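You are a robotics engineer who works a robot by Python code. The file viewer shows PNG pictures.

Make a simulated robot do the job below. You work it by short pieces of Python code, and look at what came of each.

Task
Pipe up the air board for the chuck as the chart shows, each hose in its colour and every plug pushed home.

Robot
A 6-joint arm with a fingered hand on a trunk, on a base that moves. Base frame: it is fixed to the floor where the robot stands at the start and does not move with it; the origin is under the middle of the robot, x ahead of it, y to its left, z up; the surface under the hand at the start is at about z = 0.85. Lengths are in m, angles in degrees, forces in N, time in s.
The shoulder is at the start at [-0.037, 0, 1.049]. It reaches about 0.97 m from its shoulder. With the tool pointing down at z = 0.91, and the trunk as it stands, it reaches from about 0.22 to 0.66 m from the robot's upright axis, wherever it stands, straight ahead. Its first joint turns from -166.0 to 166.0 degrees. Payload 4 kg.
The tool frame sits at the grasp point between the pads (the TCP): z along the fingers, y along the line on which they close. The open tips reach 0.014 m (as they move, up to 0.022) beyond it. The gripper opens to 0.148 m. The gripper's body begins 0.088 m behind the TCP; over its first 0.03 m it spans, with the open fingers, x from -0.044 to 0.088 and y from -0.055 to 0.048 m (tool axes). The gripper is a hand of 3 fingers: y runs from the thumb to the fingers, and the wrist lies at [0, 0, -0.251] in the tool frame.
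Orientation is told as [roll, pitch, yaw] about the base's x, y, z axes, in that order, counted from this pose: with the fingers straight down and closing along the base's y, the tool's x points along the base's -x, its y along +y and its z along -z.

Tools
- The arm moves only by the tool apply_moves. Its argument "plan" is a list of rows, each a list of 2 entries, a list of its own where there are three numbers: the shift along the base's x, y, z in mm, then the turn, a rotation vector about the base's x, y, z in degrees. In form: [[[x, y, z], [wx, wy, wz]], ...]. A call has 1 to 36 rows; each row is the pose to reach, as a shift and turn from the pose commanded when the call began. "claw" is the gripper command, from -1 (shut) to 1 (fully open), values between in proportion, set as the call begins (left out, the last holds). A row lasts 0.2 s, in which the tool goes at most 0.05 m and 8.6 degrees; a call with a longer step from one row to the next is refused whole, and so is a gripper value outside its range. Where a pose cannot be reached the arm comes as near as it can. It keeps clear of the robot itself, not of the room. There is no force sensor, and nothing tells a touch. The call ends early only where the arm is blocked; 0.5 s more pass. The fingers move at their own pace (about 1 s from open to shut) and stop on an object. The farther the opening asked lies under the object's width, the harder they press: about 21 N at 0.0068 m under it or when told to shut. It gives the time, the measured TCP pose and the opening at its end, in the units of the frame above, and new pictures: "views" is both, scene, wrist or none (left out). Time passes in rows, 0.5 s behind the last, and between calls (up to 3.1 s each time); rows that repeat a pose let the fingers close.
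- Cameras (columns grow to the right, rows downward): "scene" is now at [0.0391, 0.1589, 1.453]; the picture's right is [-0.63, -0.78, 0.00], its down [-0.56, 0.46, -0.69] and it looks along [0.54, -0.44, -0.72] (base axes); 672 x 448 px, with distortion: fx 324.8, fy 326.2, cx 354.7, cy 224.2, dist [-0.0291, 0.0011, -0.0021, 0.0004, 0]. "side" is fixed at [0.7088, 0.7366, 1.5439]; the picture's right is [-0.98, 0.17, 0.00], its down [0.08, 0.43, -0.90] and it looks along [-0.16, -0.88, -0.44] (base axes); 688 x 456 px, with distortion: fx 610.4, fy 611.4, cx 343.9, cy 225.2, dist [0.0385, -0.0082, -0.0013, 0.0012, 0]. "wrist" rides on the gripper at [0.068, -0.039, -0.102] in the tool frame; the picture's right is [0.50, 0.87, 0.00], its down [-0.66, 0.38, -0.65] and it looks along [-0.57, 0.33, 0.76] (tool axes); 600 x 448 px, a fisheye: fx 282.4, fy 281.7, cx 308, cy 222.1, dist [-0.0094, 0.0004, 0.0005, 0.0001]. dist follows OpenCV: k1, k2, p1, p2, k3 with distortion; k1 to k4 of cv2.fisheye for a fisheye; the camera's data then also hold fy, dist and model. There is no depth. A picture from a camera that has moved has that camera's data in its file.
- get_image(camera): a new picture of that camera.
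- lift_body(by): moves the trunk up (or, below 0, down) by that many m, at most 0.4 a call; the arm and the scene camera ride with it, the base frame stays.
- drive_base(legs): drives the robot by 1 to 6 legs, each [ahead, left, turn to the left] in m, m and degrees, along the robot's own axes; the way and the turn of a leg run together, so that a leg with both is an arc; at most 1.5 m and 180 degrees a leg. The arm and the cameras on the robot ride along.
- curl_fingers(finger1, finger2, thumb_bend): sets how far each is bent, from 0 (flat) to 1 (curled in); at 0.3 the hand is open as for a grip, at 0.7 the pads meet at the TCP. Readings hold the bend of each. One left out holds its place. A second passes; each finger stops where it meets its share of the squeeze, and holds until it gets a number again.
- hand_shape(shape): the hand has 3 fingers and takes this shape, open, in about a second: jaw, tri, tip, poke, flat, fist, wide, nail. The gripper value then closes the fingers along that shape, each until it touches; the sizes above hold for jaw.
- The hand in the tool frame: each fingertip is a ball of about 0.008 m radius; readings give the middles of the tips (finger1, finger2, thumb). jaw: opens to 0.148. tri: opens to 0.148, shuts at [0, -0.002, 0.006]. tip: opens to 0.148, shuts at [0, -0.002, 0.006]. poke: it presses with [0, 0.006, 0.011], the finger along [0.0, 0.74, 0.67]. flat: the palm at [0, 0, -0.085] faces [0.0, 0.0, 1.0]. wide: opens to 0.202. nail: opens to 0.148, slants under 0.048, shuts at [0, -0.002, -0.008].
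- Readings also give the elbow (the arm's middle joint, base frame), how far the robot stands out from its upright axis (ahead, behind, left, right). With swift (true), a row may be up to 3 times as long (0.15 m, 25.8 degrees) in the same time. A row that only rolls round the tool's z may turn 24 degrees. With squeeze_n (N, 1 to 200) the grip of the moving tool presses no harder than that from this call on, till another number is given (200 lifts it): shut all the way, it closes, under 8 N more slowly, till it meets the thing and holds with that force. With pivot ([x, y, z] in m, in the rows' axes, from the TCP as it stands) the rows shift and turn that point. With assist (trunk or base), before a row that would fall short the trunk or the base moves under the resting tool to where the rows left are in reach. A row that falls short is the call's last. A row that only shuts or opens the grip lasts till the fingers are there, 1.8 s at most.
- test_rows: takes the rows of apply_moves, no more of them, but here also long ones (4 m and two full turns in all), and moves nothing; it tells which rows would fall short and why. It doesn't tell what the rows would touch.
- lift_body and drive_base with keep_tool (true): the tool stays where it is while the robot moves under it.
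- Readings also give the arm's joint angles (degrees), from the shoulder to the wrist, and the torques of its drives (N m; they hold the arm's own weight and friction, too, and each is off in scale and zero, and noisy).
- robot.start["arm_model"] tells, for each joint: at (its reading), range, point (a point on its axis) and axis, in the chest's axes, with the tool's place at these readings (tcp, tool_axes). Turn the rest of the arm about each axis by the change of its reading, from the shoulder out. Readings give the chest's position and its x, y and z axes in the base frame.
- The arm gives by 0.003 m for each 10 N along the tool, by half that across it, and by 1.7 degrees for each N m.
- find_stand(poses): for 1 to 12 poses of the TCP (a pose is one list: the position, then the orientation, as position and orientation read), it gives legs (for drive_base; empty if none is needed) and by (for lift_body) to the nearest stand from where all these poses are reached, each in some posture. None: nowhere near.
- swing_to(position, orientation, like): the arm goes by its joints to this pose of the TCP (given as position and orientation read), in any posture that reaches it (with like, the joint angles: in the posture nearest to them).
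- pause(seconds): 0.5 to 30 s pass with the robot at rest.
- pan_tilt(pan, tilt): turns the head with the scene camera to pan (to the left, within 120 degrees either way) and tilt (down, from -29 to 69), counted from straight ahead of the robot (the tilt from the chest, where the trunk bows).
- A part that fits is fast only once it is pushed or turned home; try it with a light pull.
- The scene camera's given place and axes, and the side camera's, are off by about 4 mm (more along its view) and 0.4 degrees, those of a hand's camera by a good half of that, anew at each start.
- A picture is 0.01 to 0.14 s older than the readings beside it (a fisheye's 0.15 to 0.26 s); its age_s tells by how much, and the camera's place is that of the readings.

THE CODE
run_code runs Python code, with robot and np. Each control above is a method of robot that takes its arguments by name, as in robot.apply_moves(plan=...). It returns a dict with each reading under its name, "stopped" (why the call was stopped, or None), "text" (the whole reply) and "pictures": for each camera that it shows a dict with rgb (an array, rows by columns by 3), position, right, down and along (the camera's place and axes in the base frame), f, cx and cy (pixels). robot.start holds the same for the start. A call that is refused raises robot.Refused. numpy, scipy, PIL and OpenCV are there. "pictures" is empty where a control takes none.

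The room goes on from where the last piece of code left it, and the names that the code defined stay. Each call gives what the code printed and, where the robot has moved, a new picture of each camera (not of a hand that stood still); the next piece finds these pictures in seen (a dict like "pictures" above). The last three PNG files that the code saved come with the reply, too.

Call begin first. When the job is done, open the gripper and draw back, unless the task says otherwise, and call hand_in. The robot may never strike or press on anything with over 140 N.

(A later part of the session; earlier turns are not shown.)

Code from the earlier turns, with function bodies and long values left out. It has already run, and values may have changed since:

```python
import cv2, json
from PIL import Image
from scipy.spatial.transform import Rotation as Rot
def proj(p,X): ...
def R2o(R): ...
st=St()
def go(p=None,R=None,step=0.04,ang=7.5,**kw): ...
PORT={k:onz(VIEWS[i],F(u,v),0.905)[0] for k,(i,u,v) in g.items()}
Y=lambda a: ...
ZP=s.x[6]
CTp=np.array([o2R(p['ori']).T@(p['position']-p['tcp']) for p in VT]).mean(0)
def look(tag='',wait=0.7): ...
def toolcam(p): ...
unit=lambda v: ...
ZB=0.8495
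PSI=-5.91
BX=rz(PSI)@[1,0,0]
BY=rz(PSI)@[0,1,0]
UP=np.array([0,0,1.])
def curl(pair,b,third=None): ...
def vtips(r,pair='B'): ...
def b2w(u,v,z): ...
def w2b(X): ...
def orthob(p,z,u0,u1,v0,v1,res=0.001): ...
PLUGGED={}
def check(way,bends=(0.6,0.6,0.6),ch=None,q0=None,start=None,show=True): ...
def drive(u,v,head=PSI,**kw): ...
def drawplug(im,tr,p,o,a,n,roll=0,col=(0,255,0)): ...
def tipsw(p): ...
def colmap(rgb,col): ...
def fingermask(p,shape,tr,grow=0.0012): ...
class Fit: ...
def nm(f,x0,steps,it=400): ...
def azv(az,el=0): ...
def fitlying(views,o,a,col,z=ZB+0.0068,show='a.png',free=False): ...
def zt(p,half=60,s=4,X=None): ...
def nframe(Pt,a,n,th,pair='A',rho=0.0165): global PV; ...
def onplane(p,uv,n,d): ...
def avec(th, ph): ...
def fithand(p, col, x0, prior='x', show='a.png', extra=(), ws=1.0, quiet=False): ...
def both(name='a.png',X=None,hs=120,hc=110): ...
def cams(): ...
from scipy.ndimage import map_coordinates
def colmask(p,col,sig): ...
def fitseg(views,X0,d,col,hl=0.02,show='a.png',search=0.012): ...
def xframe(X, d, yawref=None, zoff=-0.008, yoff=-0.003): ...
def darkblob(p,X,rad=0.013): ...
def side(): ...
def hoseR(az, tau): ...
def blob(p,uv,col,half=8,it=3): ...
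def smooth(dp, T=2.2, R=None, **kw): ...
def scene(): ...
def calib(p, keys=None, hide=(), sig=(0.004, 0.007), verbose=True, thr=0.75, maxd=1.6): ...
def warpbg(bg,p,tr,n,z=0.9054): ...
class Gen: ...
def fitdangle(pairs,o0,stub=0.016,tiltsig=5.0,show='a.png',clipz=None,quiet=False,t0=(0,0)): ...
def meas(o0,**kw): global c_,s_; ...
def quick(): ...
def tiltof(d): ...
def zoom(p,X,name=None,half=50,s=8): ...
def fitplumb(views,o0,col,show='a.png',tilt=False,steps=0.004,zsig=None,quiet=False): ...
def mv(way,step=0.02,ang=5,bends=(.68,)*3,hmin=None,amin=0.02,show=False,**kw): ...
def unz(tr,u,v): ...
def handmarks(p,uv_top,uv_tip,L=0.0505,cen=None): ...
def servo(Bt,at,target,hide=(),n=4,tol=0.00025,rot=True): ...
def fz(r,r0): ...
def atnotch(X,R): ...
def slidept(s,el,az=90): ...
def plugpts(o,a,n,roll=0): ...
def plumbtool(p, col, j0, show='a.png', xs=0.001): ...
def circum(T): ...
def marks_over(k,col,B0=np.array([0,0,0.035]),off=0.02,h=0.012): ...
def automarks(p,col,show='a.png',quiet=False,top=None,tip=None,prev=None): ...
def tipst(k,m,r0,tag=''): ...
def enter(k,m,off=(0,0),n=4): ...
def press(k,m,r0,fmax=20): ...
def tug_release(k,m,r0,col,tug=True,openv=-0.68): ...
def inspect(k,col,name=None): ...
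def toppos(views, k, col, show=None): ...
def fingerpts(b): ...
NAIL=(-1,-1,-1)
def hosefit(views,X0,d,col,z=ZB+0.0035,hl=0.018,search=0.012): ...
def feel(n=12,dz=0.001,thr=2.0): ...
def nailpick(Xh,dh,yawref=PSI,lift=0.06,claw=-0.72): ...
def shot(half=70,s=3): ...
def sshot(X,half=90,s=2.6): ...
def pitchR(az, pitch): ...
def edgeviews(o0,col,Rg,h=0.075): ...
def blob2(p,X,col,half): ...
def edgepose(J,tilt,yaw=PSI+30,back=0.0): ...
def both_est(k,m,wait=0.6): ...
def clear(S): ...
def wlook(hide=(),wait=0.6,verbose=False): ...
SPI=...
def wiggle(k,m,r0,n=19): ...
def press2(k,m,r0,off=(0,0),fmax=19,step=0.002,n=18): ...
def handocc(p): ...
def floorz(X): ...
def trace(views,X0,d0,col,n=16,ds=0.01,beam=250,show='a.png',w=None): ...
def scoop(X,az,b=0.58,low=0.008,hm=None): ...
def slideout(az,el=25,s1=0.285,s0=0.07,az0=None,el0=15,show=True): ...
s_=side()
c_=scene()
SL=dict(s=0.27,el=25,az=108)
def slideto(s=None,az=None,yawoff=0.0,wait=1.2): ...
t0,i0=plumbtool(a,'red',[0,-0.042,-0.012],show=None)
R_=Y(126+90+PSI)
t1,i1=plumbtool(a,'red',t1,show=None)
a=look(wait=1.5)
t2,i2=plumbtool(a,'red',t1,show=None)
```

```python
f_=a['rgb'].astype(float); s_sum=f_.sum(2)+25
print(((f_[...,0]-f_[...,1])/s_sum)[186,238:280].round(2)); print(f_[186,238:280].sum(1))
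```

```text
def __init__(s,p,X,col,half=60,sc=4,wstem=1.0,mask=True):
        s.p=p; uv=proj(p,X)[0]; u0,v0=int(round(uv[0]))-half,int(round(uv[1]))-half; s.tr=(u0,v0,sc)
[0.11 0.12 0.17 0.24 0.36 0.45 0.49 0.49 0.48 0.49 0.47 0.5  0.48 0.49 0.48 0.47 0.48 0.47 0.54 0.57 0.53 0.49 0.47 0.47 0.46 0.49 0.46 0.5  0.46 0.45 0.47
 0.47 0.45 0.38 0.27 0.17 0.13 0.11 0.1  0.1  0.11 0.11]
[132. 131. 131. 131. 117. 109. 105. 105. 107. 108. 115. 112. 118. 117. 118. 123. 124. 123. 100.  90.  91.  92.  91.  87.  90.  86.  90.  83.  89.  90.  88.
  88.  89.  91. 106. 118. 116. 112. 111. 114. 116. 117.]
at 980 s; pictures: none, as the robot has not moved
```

```python
def colmap(rgb,col):
    f=cv2.GaussianBlur(rgb.astype(np.float32),(0,0),0.5); R_,G_,B_=f[...,0],f[...,1],f[...,2]; s=f.sum(2)+25
    if col=='blue': L=((B_-G_)/s-0.095)/0.06
    if col=='red': L=((R_-G_)/s-0.28)/0.14
    if col=='green': L=((G_-np.maximum(R_,B_))/s-0.04)/0.07
    if col=='yellow': L=np.minimum(((G_-B_)/s-0.17)/0.08,(R_-70)/25)
    if col=='black': L=np.minimum((0.07-(R_-B_)/s)/0.05,np.minimum(((R_-B_)/s+0.03)/0.03,(230-s)/40))
    if col=='brass': L=np.minimum(np.minimum(((G_-B_)/s-0.115)/0.05,((R_-G_)/s)/0.03),(0.22-(R_-G_)/s)/0.04)
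    return np.clip(L,-1,1)
def hexroll(p,o,a,e1,e2,M=None,t0=0.004,t1=0.023):
    # azimuth (from e1 toward e2, mod 60) of the flats' normals, from the shading of the faces; p, o, a in one frame
    lum=np.log(p['rgb'].astype(np.float32).sum(2)+20); c=p['position']-o; res=[]
    ts=np.linspace(t0,t1,10); ws=np.linspace(-0.0033,0.0033,9)
    for ro in range(0,60,2):
        ss=0;nn=0
        for k in range(6):
            an=np.radians(ro+60*k); nrm=np.cos(an)*e1+np.sin(an)*e2; tg=-np.sin(an)*e1+np.cos(an)*e2; cs=unit(c-a*(c@a))@nrm
            if cs<0.25: continue
            X=(o+0.0065*nrm-ts[:,None,None]*a+ws[None,:,None]*tg).reshape(-1,3); uv=proj(p,X)[:,::-1].T; I=map_coordinates(lum,uv,order=1).reshape(10,9)
            ok=np.ones((10,9),bool) if M is None else map_coordinates(M.astype(np.float32),uv,order=1).reshape(10,9)<0.2
            for row,kk in zip(I,ok):
                if kk.sum()>4: ss+=cs*np.abs(row[kk]-np.median(row[kk])).sum(); nn+=cs*kk.sum()
        res.append(ss/max(nn,1e-6))
    res=np.array(res); sm=(np.roll(res,1)+res+np.roll(res,-1))/3; return 2*int(sm.argmin()),float(sm.min()/sm.max())
def toolroll(a,top):
    pc=toolcam(a); dn=a['tR'].T@(-UP); return hexroll(pc,top+0.035*dn,dn,np.array([1.,0,0]),np.array([0,1.,0]),M=fingermask(a,a['rgb'].shape[:2],(0,0,1)))
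t1,i1=plumbtool(a,'red',t1,show=None); print(toolroll(a,t1))
a=slideto(az=136,wait=1.5); t2,i2=plumbtool(a,'red',t1,show=None); print(toolroll(a,t2))
Image.fromarray(np.hstack([i1,i2])).save('a.png')
```

```text
top in tool [ -2.2 -23.4 -22.2] roll 47 score 1360
(12, 0.3914552657721446)
top in tool [ -2.3 -23.3 -22.4] roll 47 score 1356
(20, 0.3990813900661463)
at 986 s; pictures: scene, wrist, side, a.png
```

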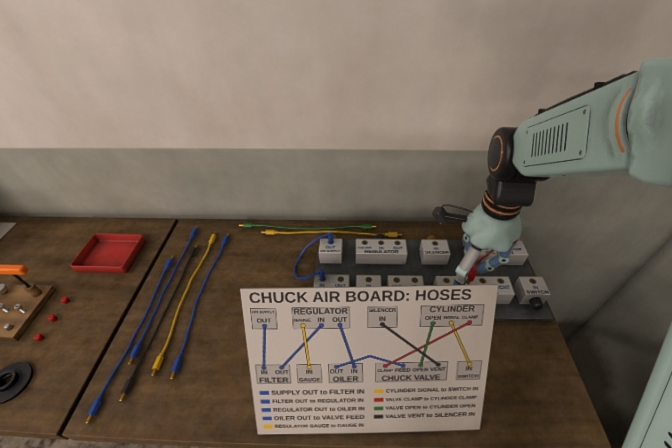

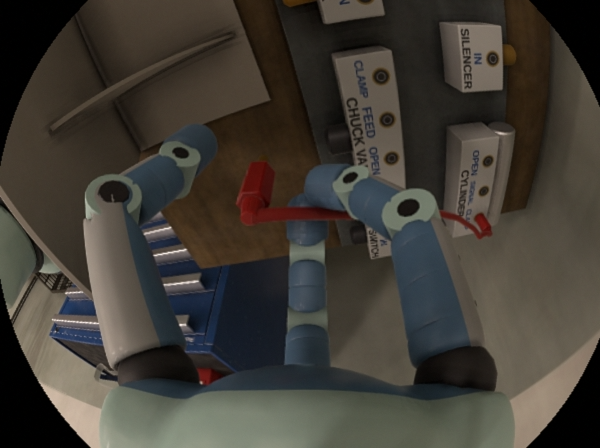

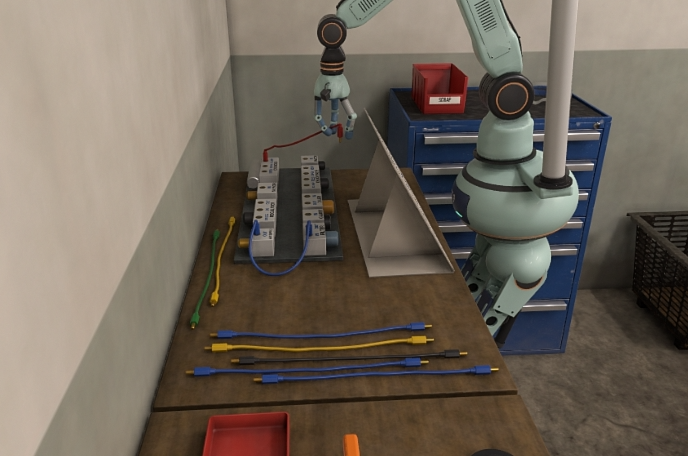

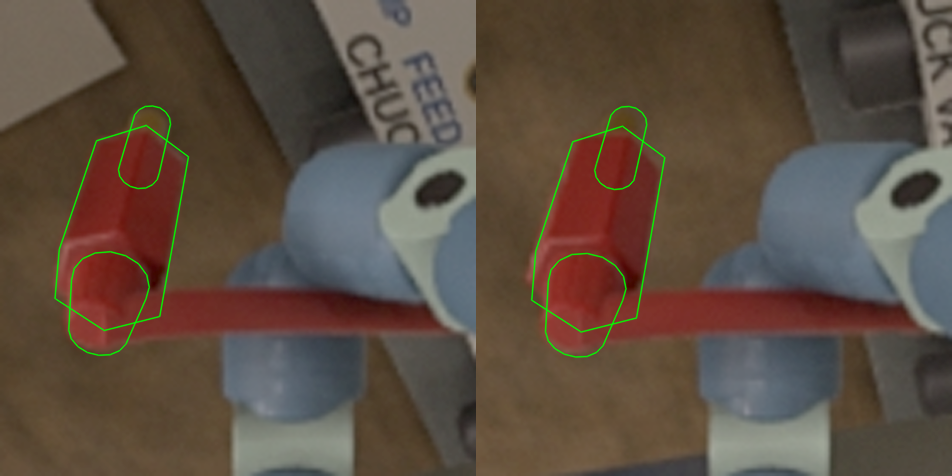

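```python
curl('A',None,0.5)
R_=Y(141+90+PSI+3); check([(atnotch(slidept(0.30,25,141),R_),R_)],bends=(.7,.7,.5))
a=slideto(0.294,az=141,yawoff=3,wait=1.2); t1,i1=plumbtool(a,'red',t2+[0,0.006,0.002],show=None); print(toolroll(a,t1))
curl('A',None,0.58)
a=slideto(0.294+max(0,-0.0115-t1[1])*1.05,yawoff=3,wait=1.2); print(SL); t2,i2=plumbtool(a,'red',t1+[0,0.005,0.002],show=None); print(toolroll(a,t2))
Image.fromarray(np.hstack([i1,i2])).save('a.png')
```

```text
end [  5.  10.   0. 114.   1.  51.  32.] e 0.0000 marg [159.  94.  33. 163.  64. 136.] min|J6| 51 jump 5 arm {} hand {'chart': 13}
top in tool [ -0.7 -17.2 -19.4] roll 52 score 1364
(26, 0.39545327306898315)
{'s': np.float64(0.3000278387351207), 'el': 25, 'az': 141}
top in tool [ -1.7 -11.9 -15.9] roll 56 score 1125
(38, 0.57902221907485)
at 995 s; pictures: scene, wrist, side, a.png
```

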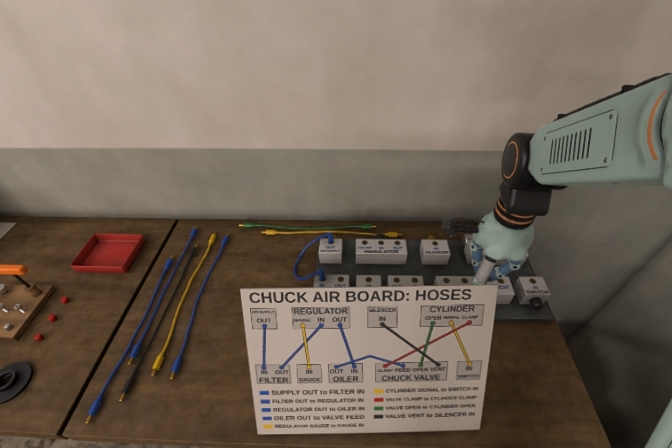

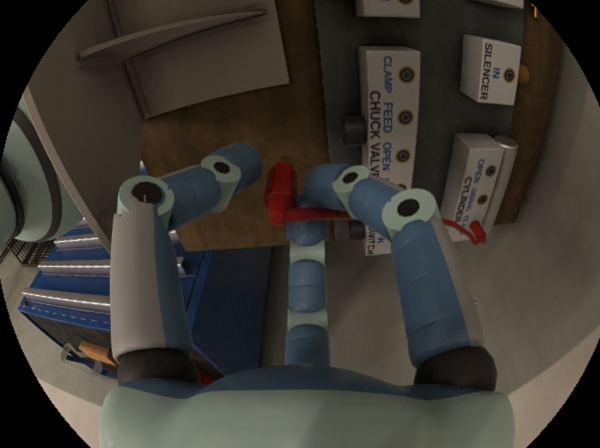

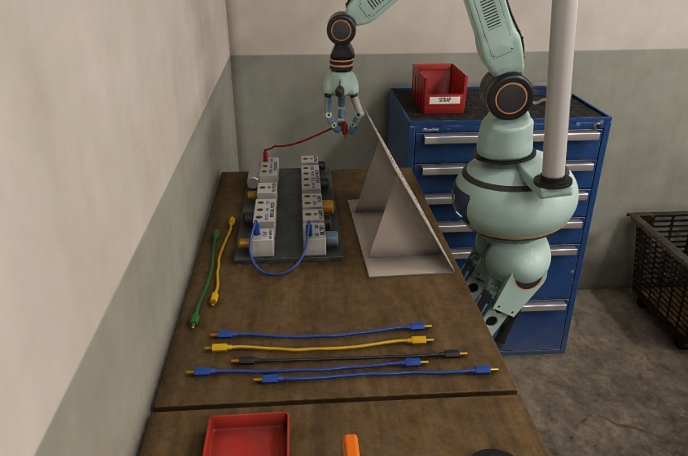

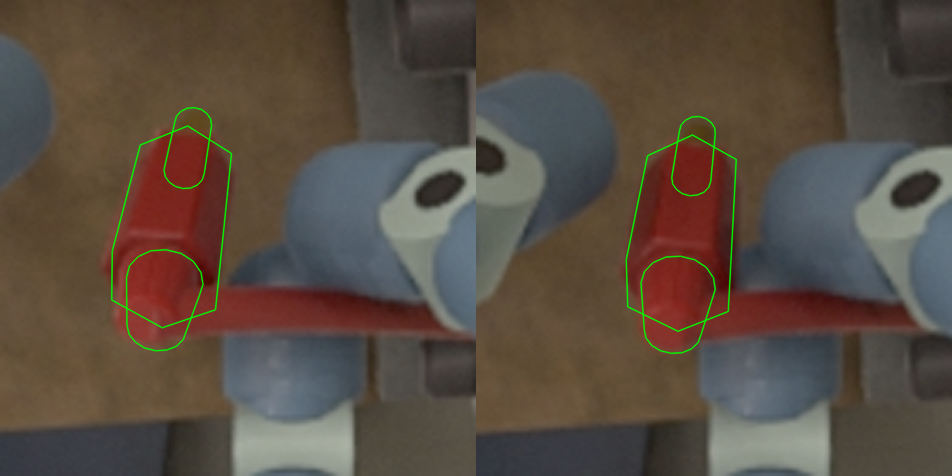

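```python
a=slideto(SL['s']+0.002,yawoff=1,wait=0.8); ims=[zt(a,50,4)]
curl('A',None,0.70); a=look(wait=0.5); ims.append(zt(a,50,4)); print(vtips(st.r,'A').tolist())
a=slideto(SL['s']-0.018,yawoff=1,wait=0.5)
go(claw=-1,squeeze_n=6,quiet=True); a=look(wait=0.7); ims.append(zt(a,50,4)); print(vtips(st.r,'A').tolist(),st.r['opening'])
m=automarks(a,'red',show=None)
Image.fromarray(np.hstack(ims+[m['im']])).save('a.png')
```

```text
[[6.2, 5.0, 5.3], [-7.0, 8.3, 6.2], [-0.1, -13.7, 7.3]]
[[5.9, 5.5, 4.6], [-7.9, 9.9, 5.9], [0.1, -12.6, 7.9]] 0.0034
top [ -4.7  -3.7 -16.1] tip [-1.5 -0.6 33.7] tilt x,y [3.7 3.6] res [ 0.  -1.4 -3.7  0.3]
   px [292.8 231.6] [304.3 168.9] scores 0.91 0.41
at 1003 s; pictures: scene, wrist, side, a.png
```

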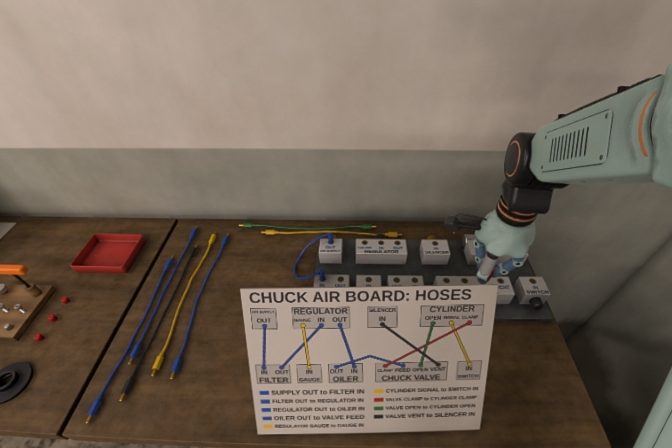

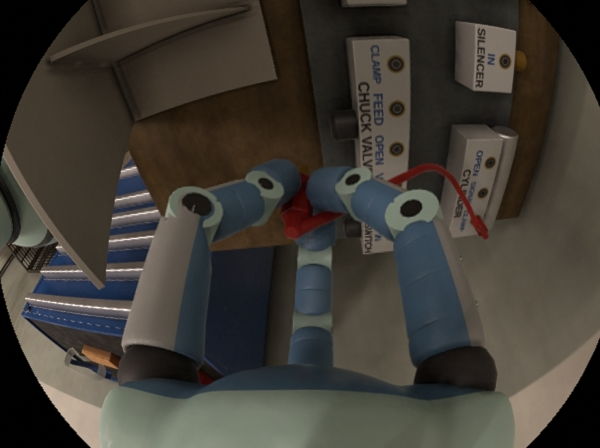

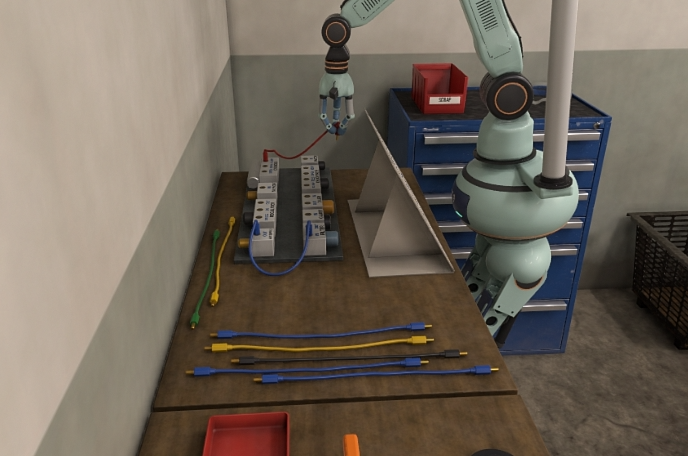

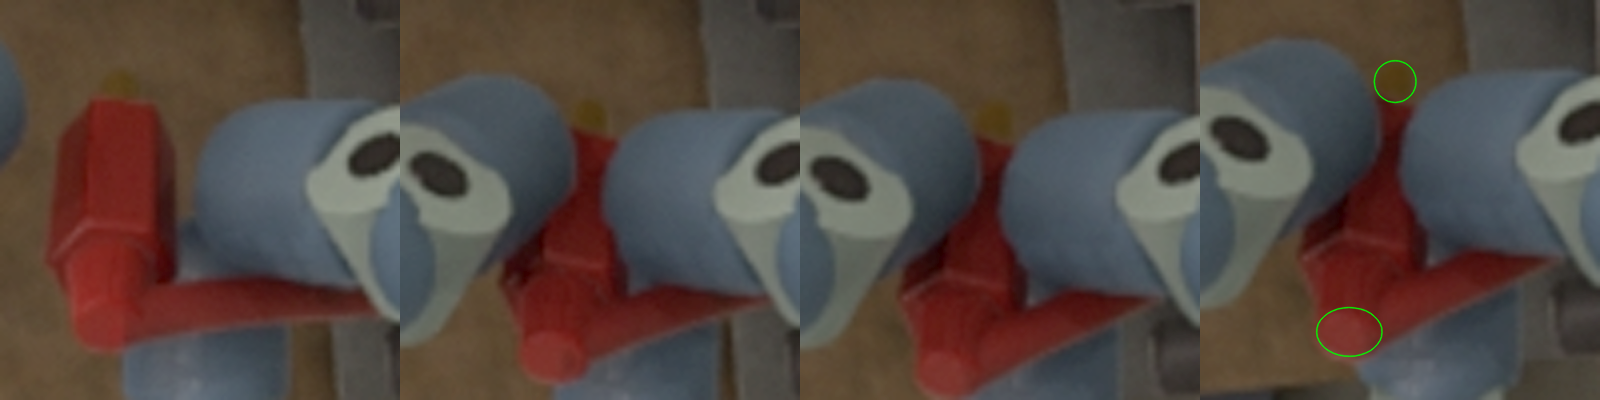

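```python
def three(name='a.png',hs=22,hw=50):
    s_=side(); c_=calib(scene(),sig=(0.005,0.01),thr=0.6,verbose=False); a=wlook(wait=0.5); X=a['tp']+a['tR']@[0,0,0.008]; ims=[];trs=[]
    for p,h in ((s_,hs),(c_,hs),(a,hw)):
        im,tr=zoom(p,X,half=h,s=220/h); trs.append(tr); ims.append(im[:439,:439])
    Image.fromarray(np.hstack(ims)).save(name); return [s_,c_,a],trs
cams_,trs=three()
```

```text
at 1004 s; pictures: scene, wrist, side, a.png
```

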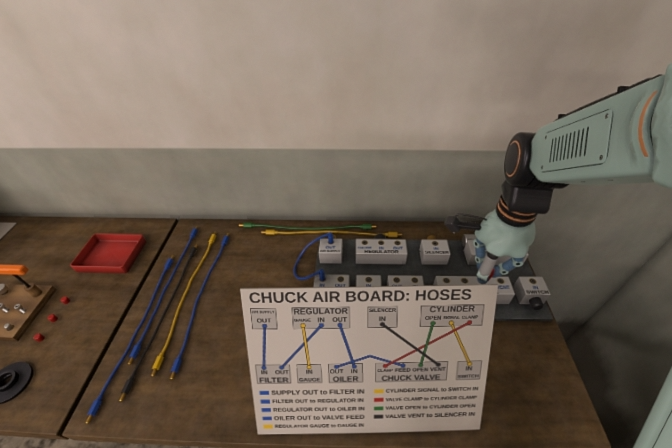

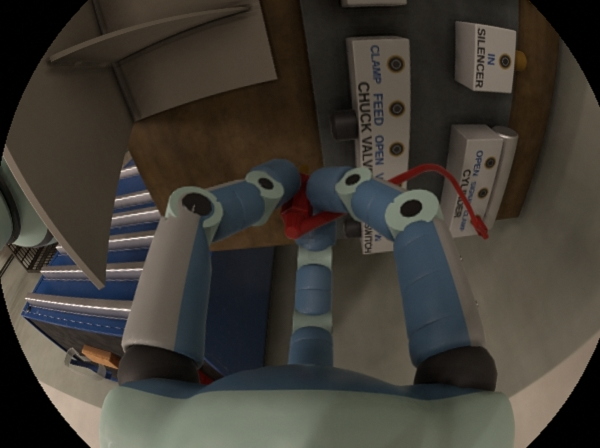

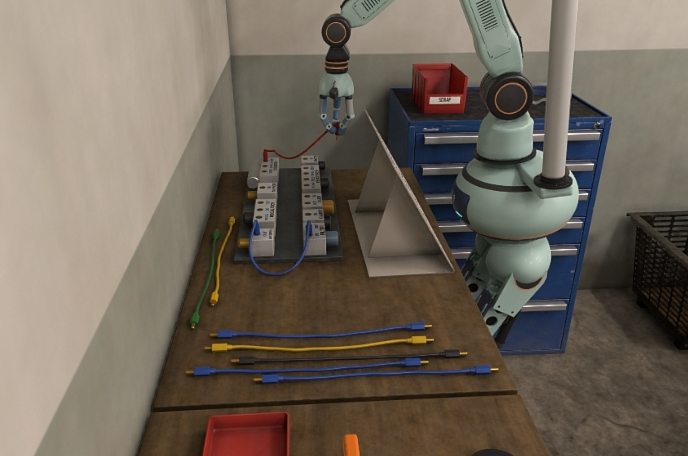

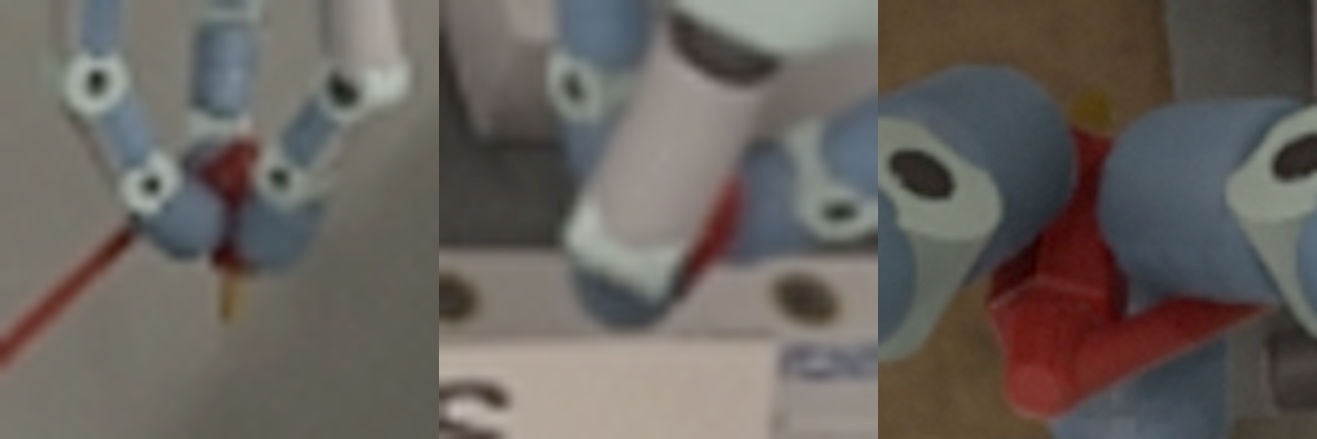

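```python
go(claw=-1,squeeze_n=10,quiet=True); st.r=robot.pause(seconds=0.6); print(vtips(st.r,'A').tolist(),st.r['opening'])
Rv=Y(120+90+PSI)
mv([(b2w(-0.02,-0.31,1.01),Rv),(b2w(0,-0.301,0.975),Rv)],step=0.01,show=True)
m=marks_over('VC','red'); print(vtips(st.r,'A').tolist(),st.r['opening'])
cams_,trs=three(); Image.fromarray(m['im']).save('b.png')
```

```text
[[5.9, 5.5, 4.6], [-7.9, 9.9, 5.9], [-0.2, -12.0, 7.6]] 0.002
end [ 1. 29.  0. 98.  0. 46. 59.] e 0.0000 marg [159.  89.  37. 163.  65. 113.] min|J6| 46 jump 7 arm {} hand {}
top [ -4.2  -3.7 -16.5] tip [-1.9  0.3 33.3] tilt x,y [2.6 4.7] res [ 0.  -1.3 -3.5  0.3]
   px [293.3 231.5] [305.3 170.6] scores 0.70 0.69
[[5.9, 5.5, 4.6], [-7.9, 9.9, 5.9], [-0.2, -12.0, 7.6]] 0.002
at 1010 s; pictures: scene, wrist, side, a.png, b.png
```

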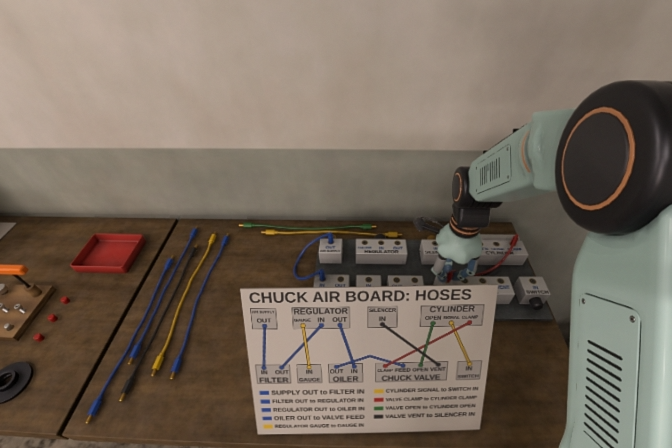

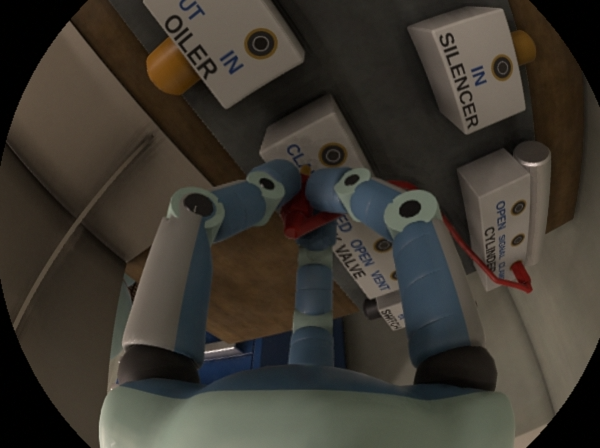

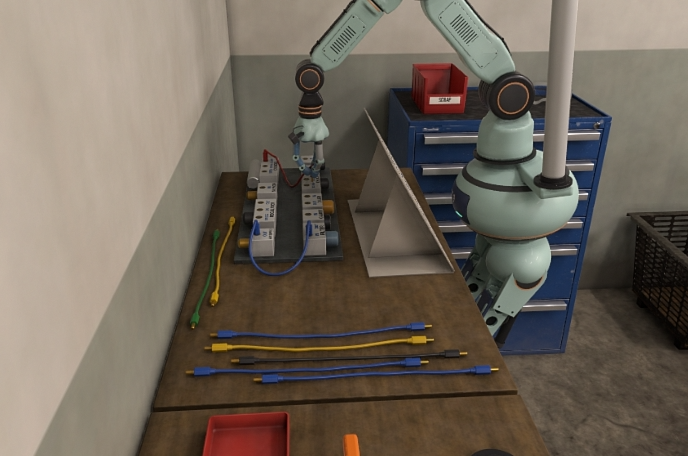

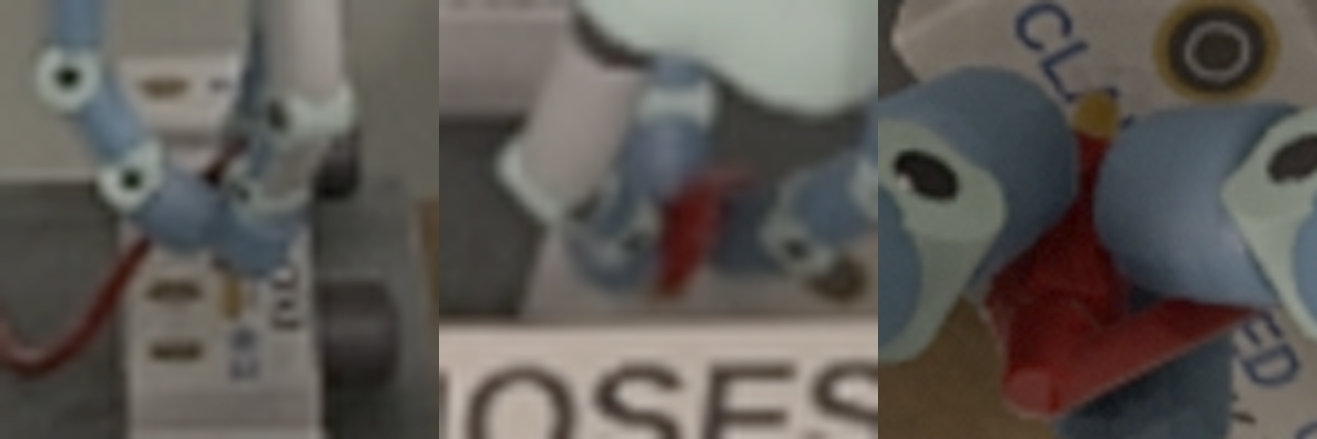

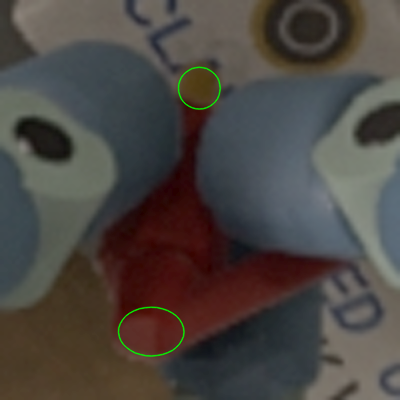

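```python
def servo(Bt,at,target,hide=(),n=4,tol=0.0005,rot=True):
    log=[]
    for i in range(n+1):
        v=wlook(hide=hide); tip=v['tp']+v['tR']@Bt; aw=v['tR']@at; e=target-tip; rv=np.cross(aw,-UP)
        log.append((np.r_[-e@BX,-e@BY,tip[2]-ZP]*1000).round(1).tolist())
        if i==n or (np.linalg.norm(e[:2])<tol and abs(e[2])<0.0012 and (not rot or np.linalg.norm(rv)<0.012)): break
        dR=Rot.from_rotvec(rv).as_matrix() if rot and np.linalg.norm(rv)>0.008 else np.eye(3)
        Rn=dR@st.R; go(st.p+e*(1 if i==0 else 0.65)-(Rn-st.R)@Bt,Rn,step=0.01,quiet=True)
    print('servo',log,'tilt',np.degrees([aw@BX,aw@BY]).round(1)); return v
def enter2(k,m,off=(0,0)):
    off=np.array(off,float); v=servo(m['B'],m['a'],PORT[k]+(off[0]*BX+off[1]*BY)/1000+[0,0,0.005],hide=(k,),n=3)
    go(st.p-[0,0,0.002],quiet=True); v,e,_=tipst(k,m,None); r0=st.r; log=[(e.round(1).tolist(),0)]; hit=None
    for i in range(9):
        d=np.clip((off-e[:2])*0.6,-0.8,0.8)
        go(st.p+(d[0]*BX+d[1]*BY)/1000-[0,0,0.0013],quiet=True); v,e,Fv=tipst(k,m,r0); log.append((e.round(1).tolist(),float(round(Fv[2],1))))
        if e[2]<-3.8: break
        if Fv[2]>2.8: hit=e[2]; break
    print('enter',log)
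    if hit is not None and hit>-3.0:
        log=[]
        for i in range(len(SPI)):
            d=np.clip((off+np.array(SPI[i])-e[:2])*0.7,-1.0,1.0); dz=np.clip((Fv[2]-2.5)*0.3,-1.0,1.5)
            go(st.p+(d[0]*BX+d[1]*BY+dz*UP)/1000,quiet=True); v,e,Fv=tipst(k,m,r0); log.append((e.round(1).tolist(),float(round(Fv[2],1))))
            if e[2]<hit-2.8: break
        print('wiggle',log)
        return e[2]<hit-2.8,r0,v,e
    return True,r0,v,e
ok,r0,v,e=enter2('VC',m); print(ok,vtips(st.r,'A').tolist())
cams_,trs=three()
```

```text
servo [[-15.3, 5.6, 13.9], [-0.5, -0.2, 5.5], [0.4, -0.0, 4.7]] tilt [-0.1 -0.1]
enter [([0.3, 0.1, 2.7], 0), ([0.2, 0.2, 1.7], 0.5), ([0.1, 0.3, 0.9], 1.2), ([-0.1, -0.5, -0.8], 1.2), ([-0.1, -0.5, -1.9], 2.5), ([-0.1, 0.0, -2.7], 4.4)]
wiggle [([-0.1, -0.0, -2.7], 3.1), ([-0.1, -0.1, -2.7], 3.1), ([-0.1, 0.6, -2.4], 0.8), ([-0.1, 0.5, -2.6], 2.9), ([-0.2, 0.5, -2.6], 2.8), ([-0.3, -0.2, -2.6], 3.0), ([0.3, -0.6, -2.8], 3.6), ([0.3, -0.6, -2.8], 3.3), ([0.8, -0.3, -2.5], 0.8), ([0.0, 0.4, -2.7], 2.5), ([-0.1, 0.4, -2.7], 2.9), ([-0.7, 0.3, -2.7], 3.1), ([-1.1, -0.2, -2.7], 3.2), ([-0.8, -0.5, -2.8], 3.4), ([-0.1, -0.9, -2.6], 1.1), ([1.0, -0.5, -2.9], 2.7), ([1.6, 0.4, -3.0], 2.6), ([0.5, 1.0, -2.7], 0.8), ([-0.2, 0.8, -2.8], 3.1)]
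False [[5.9, 5.5, 4.6], [-7.1, 10.0, 5.7], [-0.2, -12.0, 7.6]]
at 1037 s; pictures: scene, wrist, side, a.png
```

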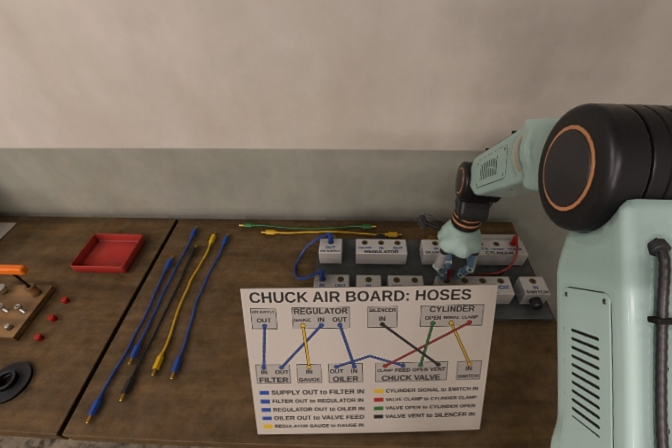

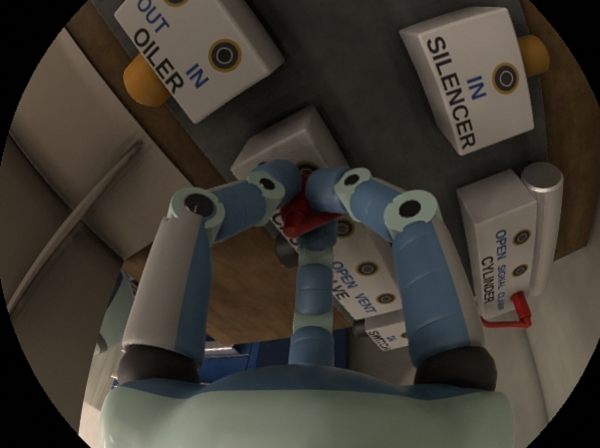

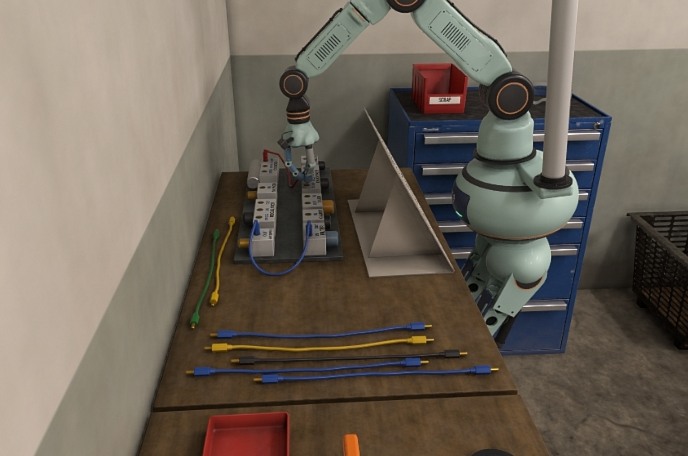

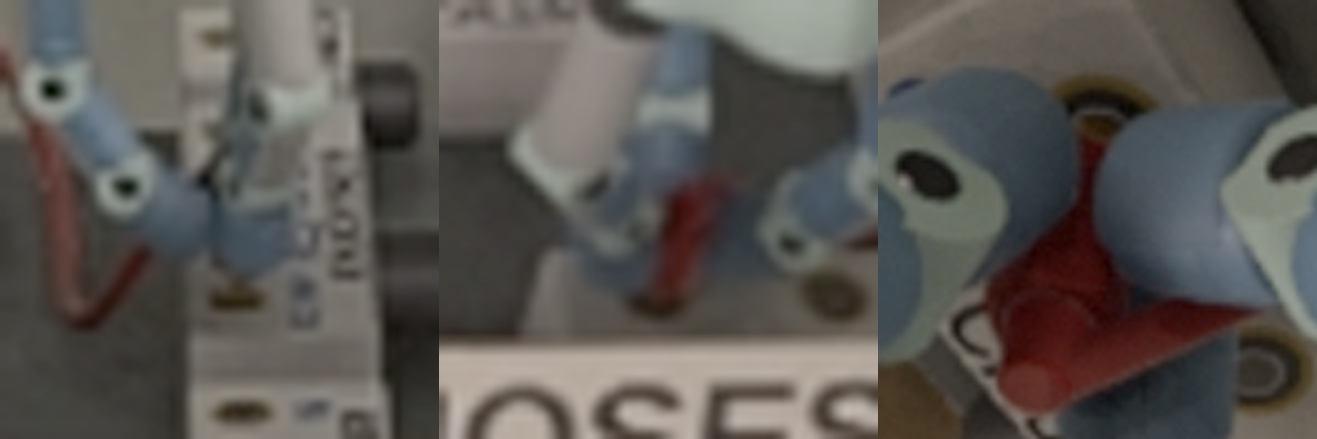

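```python
go(claw=-1,squeeze_n=14,quiet=True)
v,e,Fv=press2('VC',m,r0,off=(0,0),fmax=17); print(vtips(st.r,'A').tolist())
cams_,trs=three()
```

```text
press [(-4.7, 3.9, [-0.3, 0.8]), (-6.3, 3.8, [-0.1, 0.7]), (-6.9, 5.9, [0.2, 0.8]), (-7.4, 8.8, [0.1, 0.4]), (-8.9, 11.0, [0.7, 0.3]), (-9.9, 14.5, [0.5, 0.3]), (-11.1, 13.2, [0.2, 0.4]), (-13.8, 12.6, [0.5, 0.4]), (-14.1, 16.4, [0.5, 0.1]), (-14.6, 21.0, [0.7, 0.3])] open 0.0027
[[5.8, 4.0, 4.4], [-6.4, 9.6, 5.2], [-0.2, -12.0, 7.6]]
at 1047 s; pictures: scene, wrist, side, a.png
```

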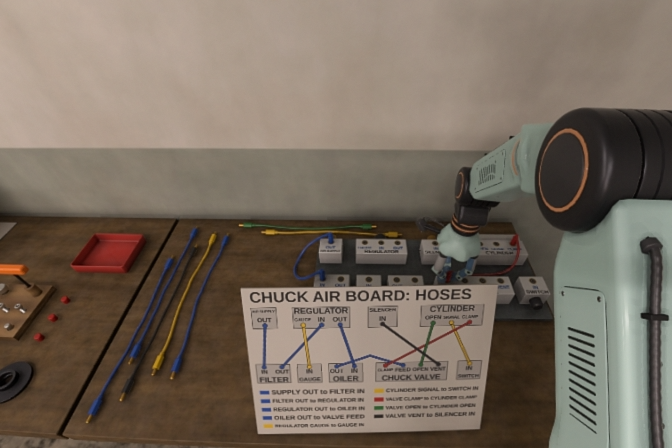

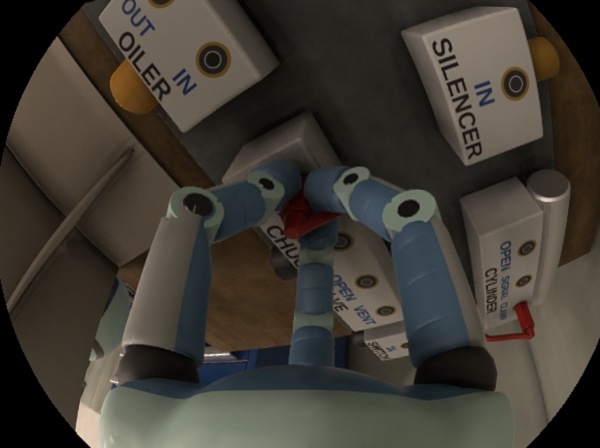

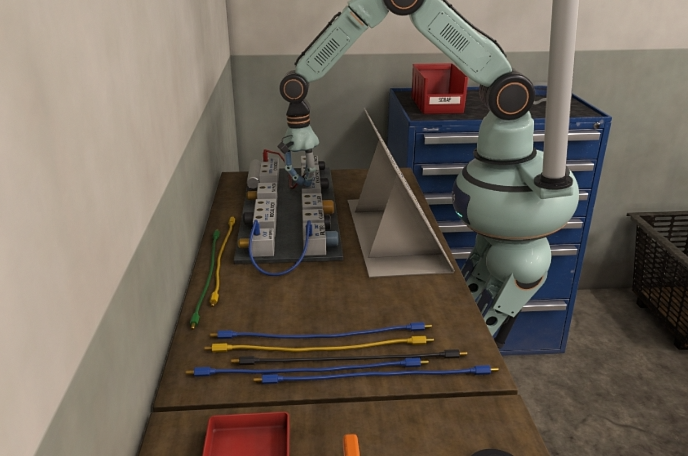

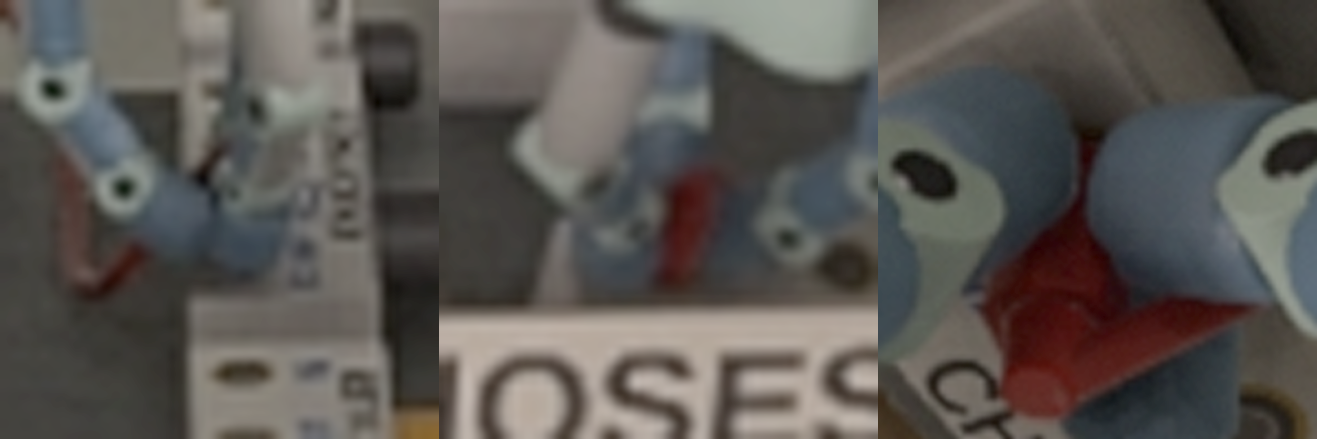

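```python
def tug2(k,m,r0,col,e0,openv=-0.68,up=0.05):
    log=[]; zc=st.p[2]; go(st.p+[0,0,0.007],step=0.004,quiet=True); held=False
    for i in range(9):
        v,e,Fv=tipst(k,m,r0); log.append((float(round(e[2],1)),float(round(Fv[2],1))))
        if e[2]>e0+3.2: break
        if Fv[2]<-3.0: held=True; break
        go(st.p+[0,0,0.0015],quiet=True)
    zt_=st.p[2]; go([st.p[0],st.p[1],zc+0.002],step=0.004,quiet=True); v,e,Fv=tipst(k,m,r0); log.append((float(round(e[2],1)),float(round(Fv[2],1))))
    go([st.p[0],st.p[1],zt_-0.003],step=0.004,quiet=True); print('tug',log,'HELD' if held else 'NOT SHOWN')
    go(claw=openv,quiet=True); smooth([0,0,up],1.0); PLUGGED[k]=col; return held
tug2('VC',m,r0,'red',e[2])
go(claw=-0.4,quiet=True)
mv([(PORT['VC']+[0,0,0.085]-0.012*unit((st.R@CTp)*[1,1,0]),st.R)],bends=(.55,)*3); a1=wlook(); s_=side()
im=toppos([a1],'VC','red'); Image.fromarray(np.hstack([zoom(a1,PORT['VC']+[0,0,0.017],half=40,s=5)[0],cv2.resize(im,(400,400)),zoom(s_,PORT['VC']+[0,0,0.017],half=20,s=10)[0]])).save('a.png')
```

```text
tug [(-13.7, 6.4), (-13.5, 4.8), (-13.1, 0.6), (-12.7, -2.9), (-12.5, -4.5), (-14.4, 18.5)] HELD
VC gap mm 3.6 lean 1.5 1.5
at 1058 s; pictures: scene, wrist, side, a.png
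```

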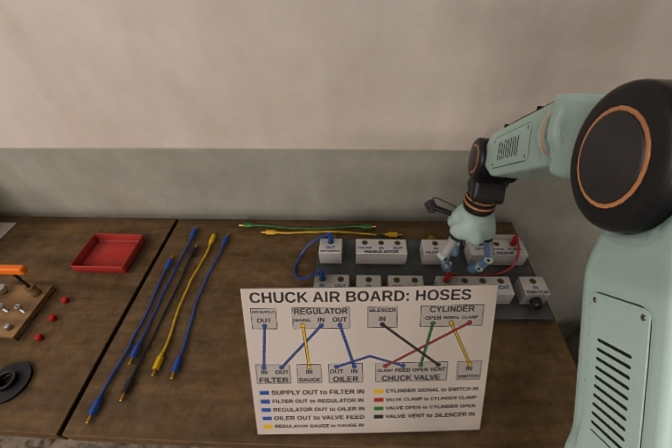

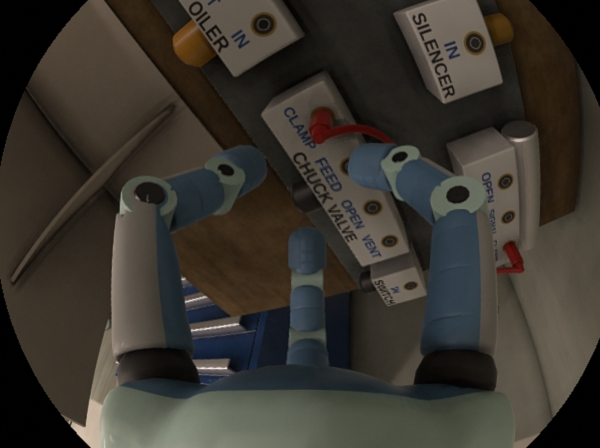

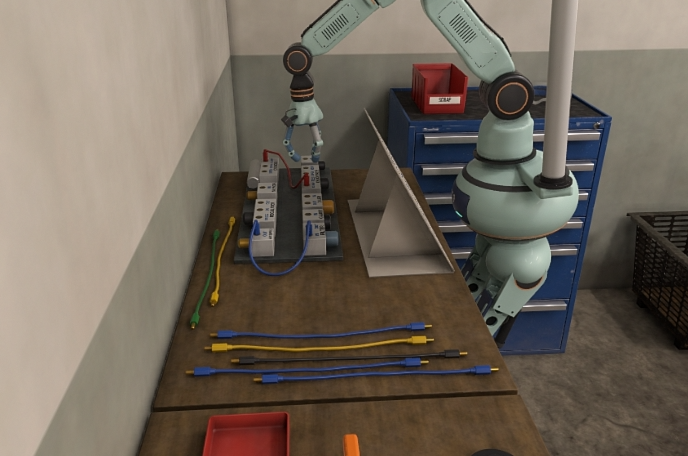

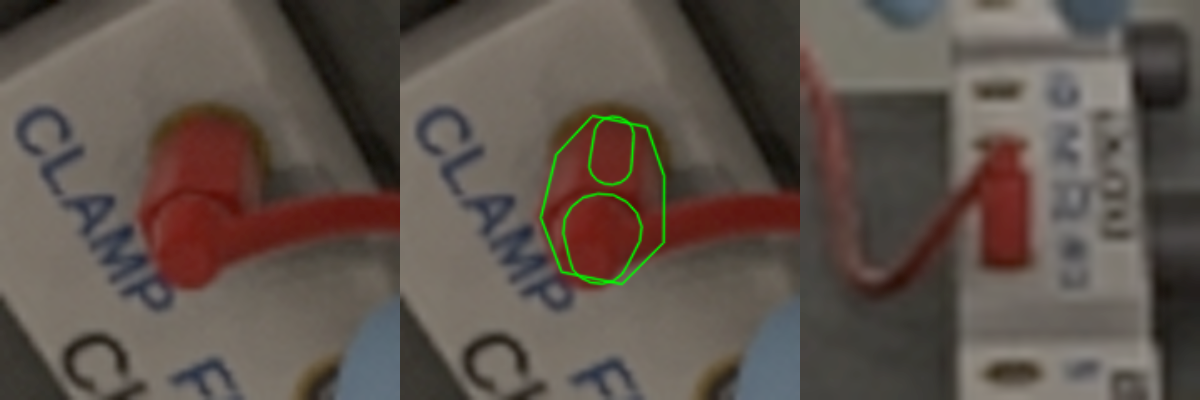

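```python
def gapfit(views,k,col,half=30,s=4):
    Fs=[]; ims=[]
    for p in views:
        fe=p['model']=='fisheye'; F_=Fit(p,PORT[k]+[0,0,0.017],col,wstem=0.0,half=60 if fe else 20,sc=4 if fe else 8,mask=fe); Fs.append((F_,1 if fe else 4))
    gs=np.arange(-3,8.01,0.25); S=np.array([[sum(w*F_.score(PORT[k]+[0,0,g/1000],-UP,BX,ro) for F_,w in Fs) for ro in (0,15,30,45)] for g in gs]); i,j=np.unravel_index(S.argmax(),S.shape)
    for p in views:
        hf=half if p['model']=='fisheye' else 15; im,tr=zoom(p,PORT[k]+[0,0,0.015],half=hf,s=half*s/hf); ims.append(np.vstack([im,drawplug(im.copy(),tr,p,PORT[k],-UP,BX,j*15)]))
    print(k,'gap %.1f'%gs[i]); return np.hstack(ims)
cam=unit((st.R@CTp)*[1,1,0])
go(claw=0.2,quiet=True)
mv([(PORT['VC']+[0,0,0.075]+0.07*cam,st.R)],bends=(.4,)*3); a2=wlook(verbose=True); s_=side()
Image.fromarray(gapfit([a1,a2,s_],'VC','red',s=5)).save('a.png'); gapfit([a2],'VC','red'); gapfit([s_],'VC','red'); gapfit([s_],'CC','red'); gapfit([s_],'FI','blue');gapfit([s_],'SUP','blue');
```

```text
calib ['RO', 'GI', 'OO', 'OI', 'VF', 'VO'] res px 0.06 [ 0.5 -0.3  0.5] [ 0.06 -0.02  0.01]
VC gap 0.8
VC gap 0.8
VC gap -0.5
CC gap -2.5
FI gap -1.8
SUP gap 0.5
at 1061 s; pictures: scene, wrist, side, a.png
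```

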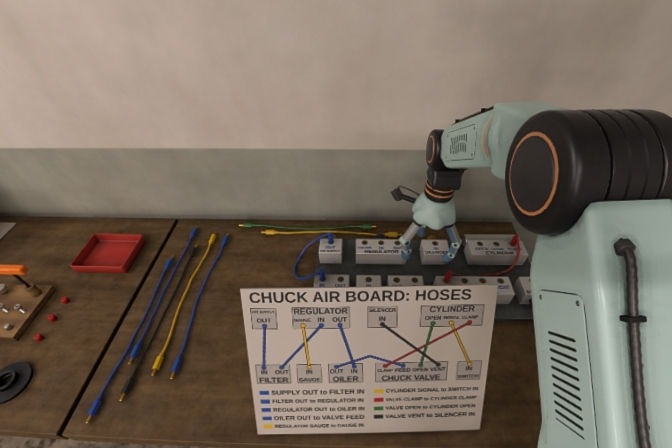

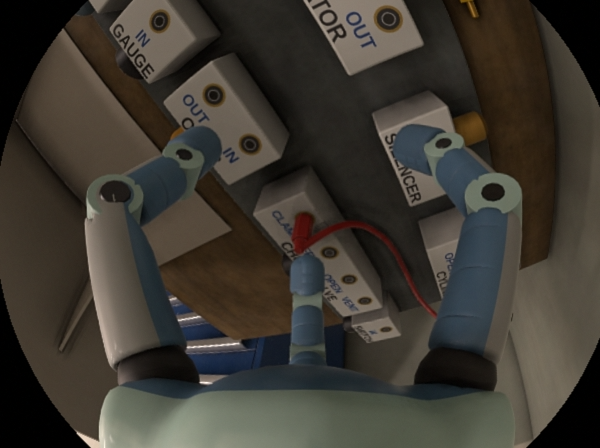

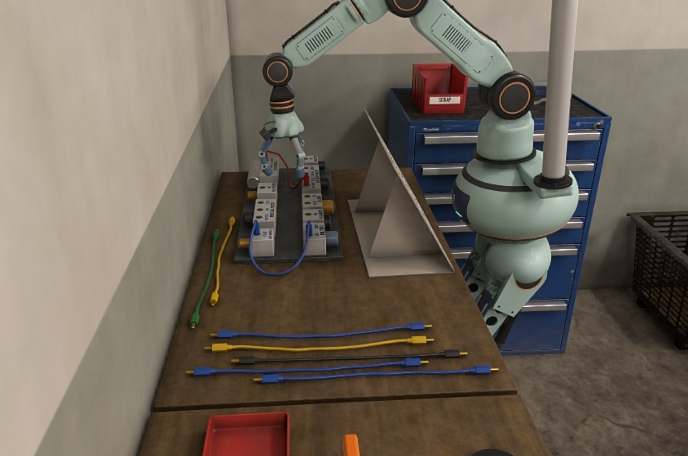

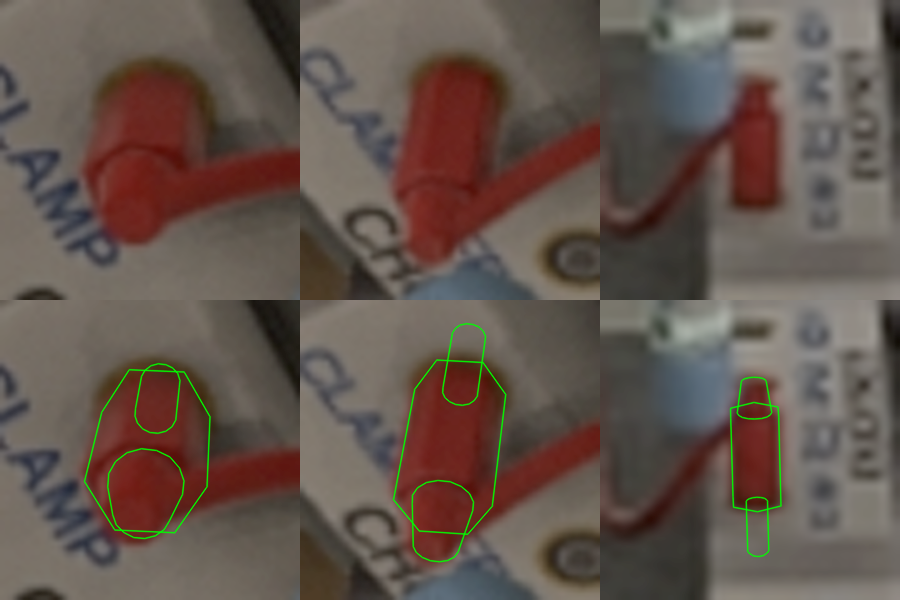

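```python
go(claw=-0.6,quiet=True)
def travel(vb,yaw=PSI,dv=0.2,z=1.25):
    # lift the empty hand over the chart's height, then drive along the bench
    u,v,_=w2b(st.p); b=w2b(np.r_[st.r['robot x, y, heading'][:2],0]); y0=R2o(st.R)[2]; J=st.r['joint angles']
    ycur=-(J[6]+J[0]+96); ycur=y0+360*round((ycur-y0)/360)
    way=[(b2w(min(u,0.05),v,1.08),st.R)]+[(b2w(-0.02-0.05*t,v+(b[1]+dv-v)*t,z-0.06*(1-t)),Y(ycur+(yaw-ycur)*t)) for t in (0.25,0.5,0.75,1)]
    mv(way,step=0.04,ang=8,bends=(.6,)*3); return drive(-0.505,vb)
travel(0.0,dv=0.25)
robot.hand_shape(shape='nail'); go(claw=-0.72,quiet=True)
mv([(b2w(-0.12,0.33,1.12),Y(PSI)),(b2w(-0.14,0.36,0.96),Y(PSI))],bends=NAIL,step=0.03,show=True); a1=look()
mv([(b2w(-0.15,0.33,0.92),Y(PSI))],bends=NAIL); a2=look(); s_=side()
Image.fromarray(np.hstack([orthob(p,ZB+0.005,-0.34,0.0,0.25,0.5,res=0.0006) for p in (a1,a2,s_)])).save('a.png')
f_=a2['rgb'].astype(float)
```

```text
base [-0.5052  0.0017] -5.1 tcp [-0.0672  0.2509  1.2509] [-29.9, 16.0, 0.0, 73.2, -2.7, 85.4, -59.3]
end [-43.  33.   0.  99.  -6.  45. -42.] e 0.0000 marg [121.  85.  48. 158.  33. 115.] min|J6| 45 jump 4 arm {} hand {}
at 1082 s; pictures: scene, wrist, side, a.png
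```

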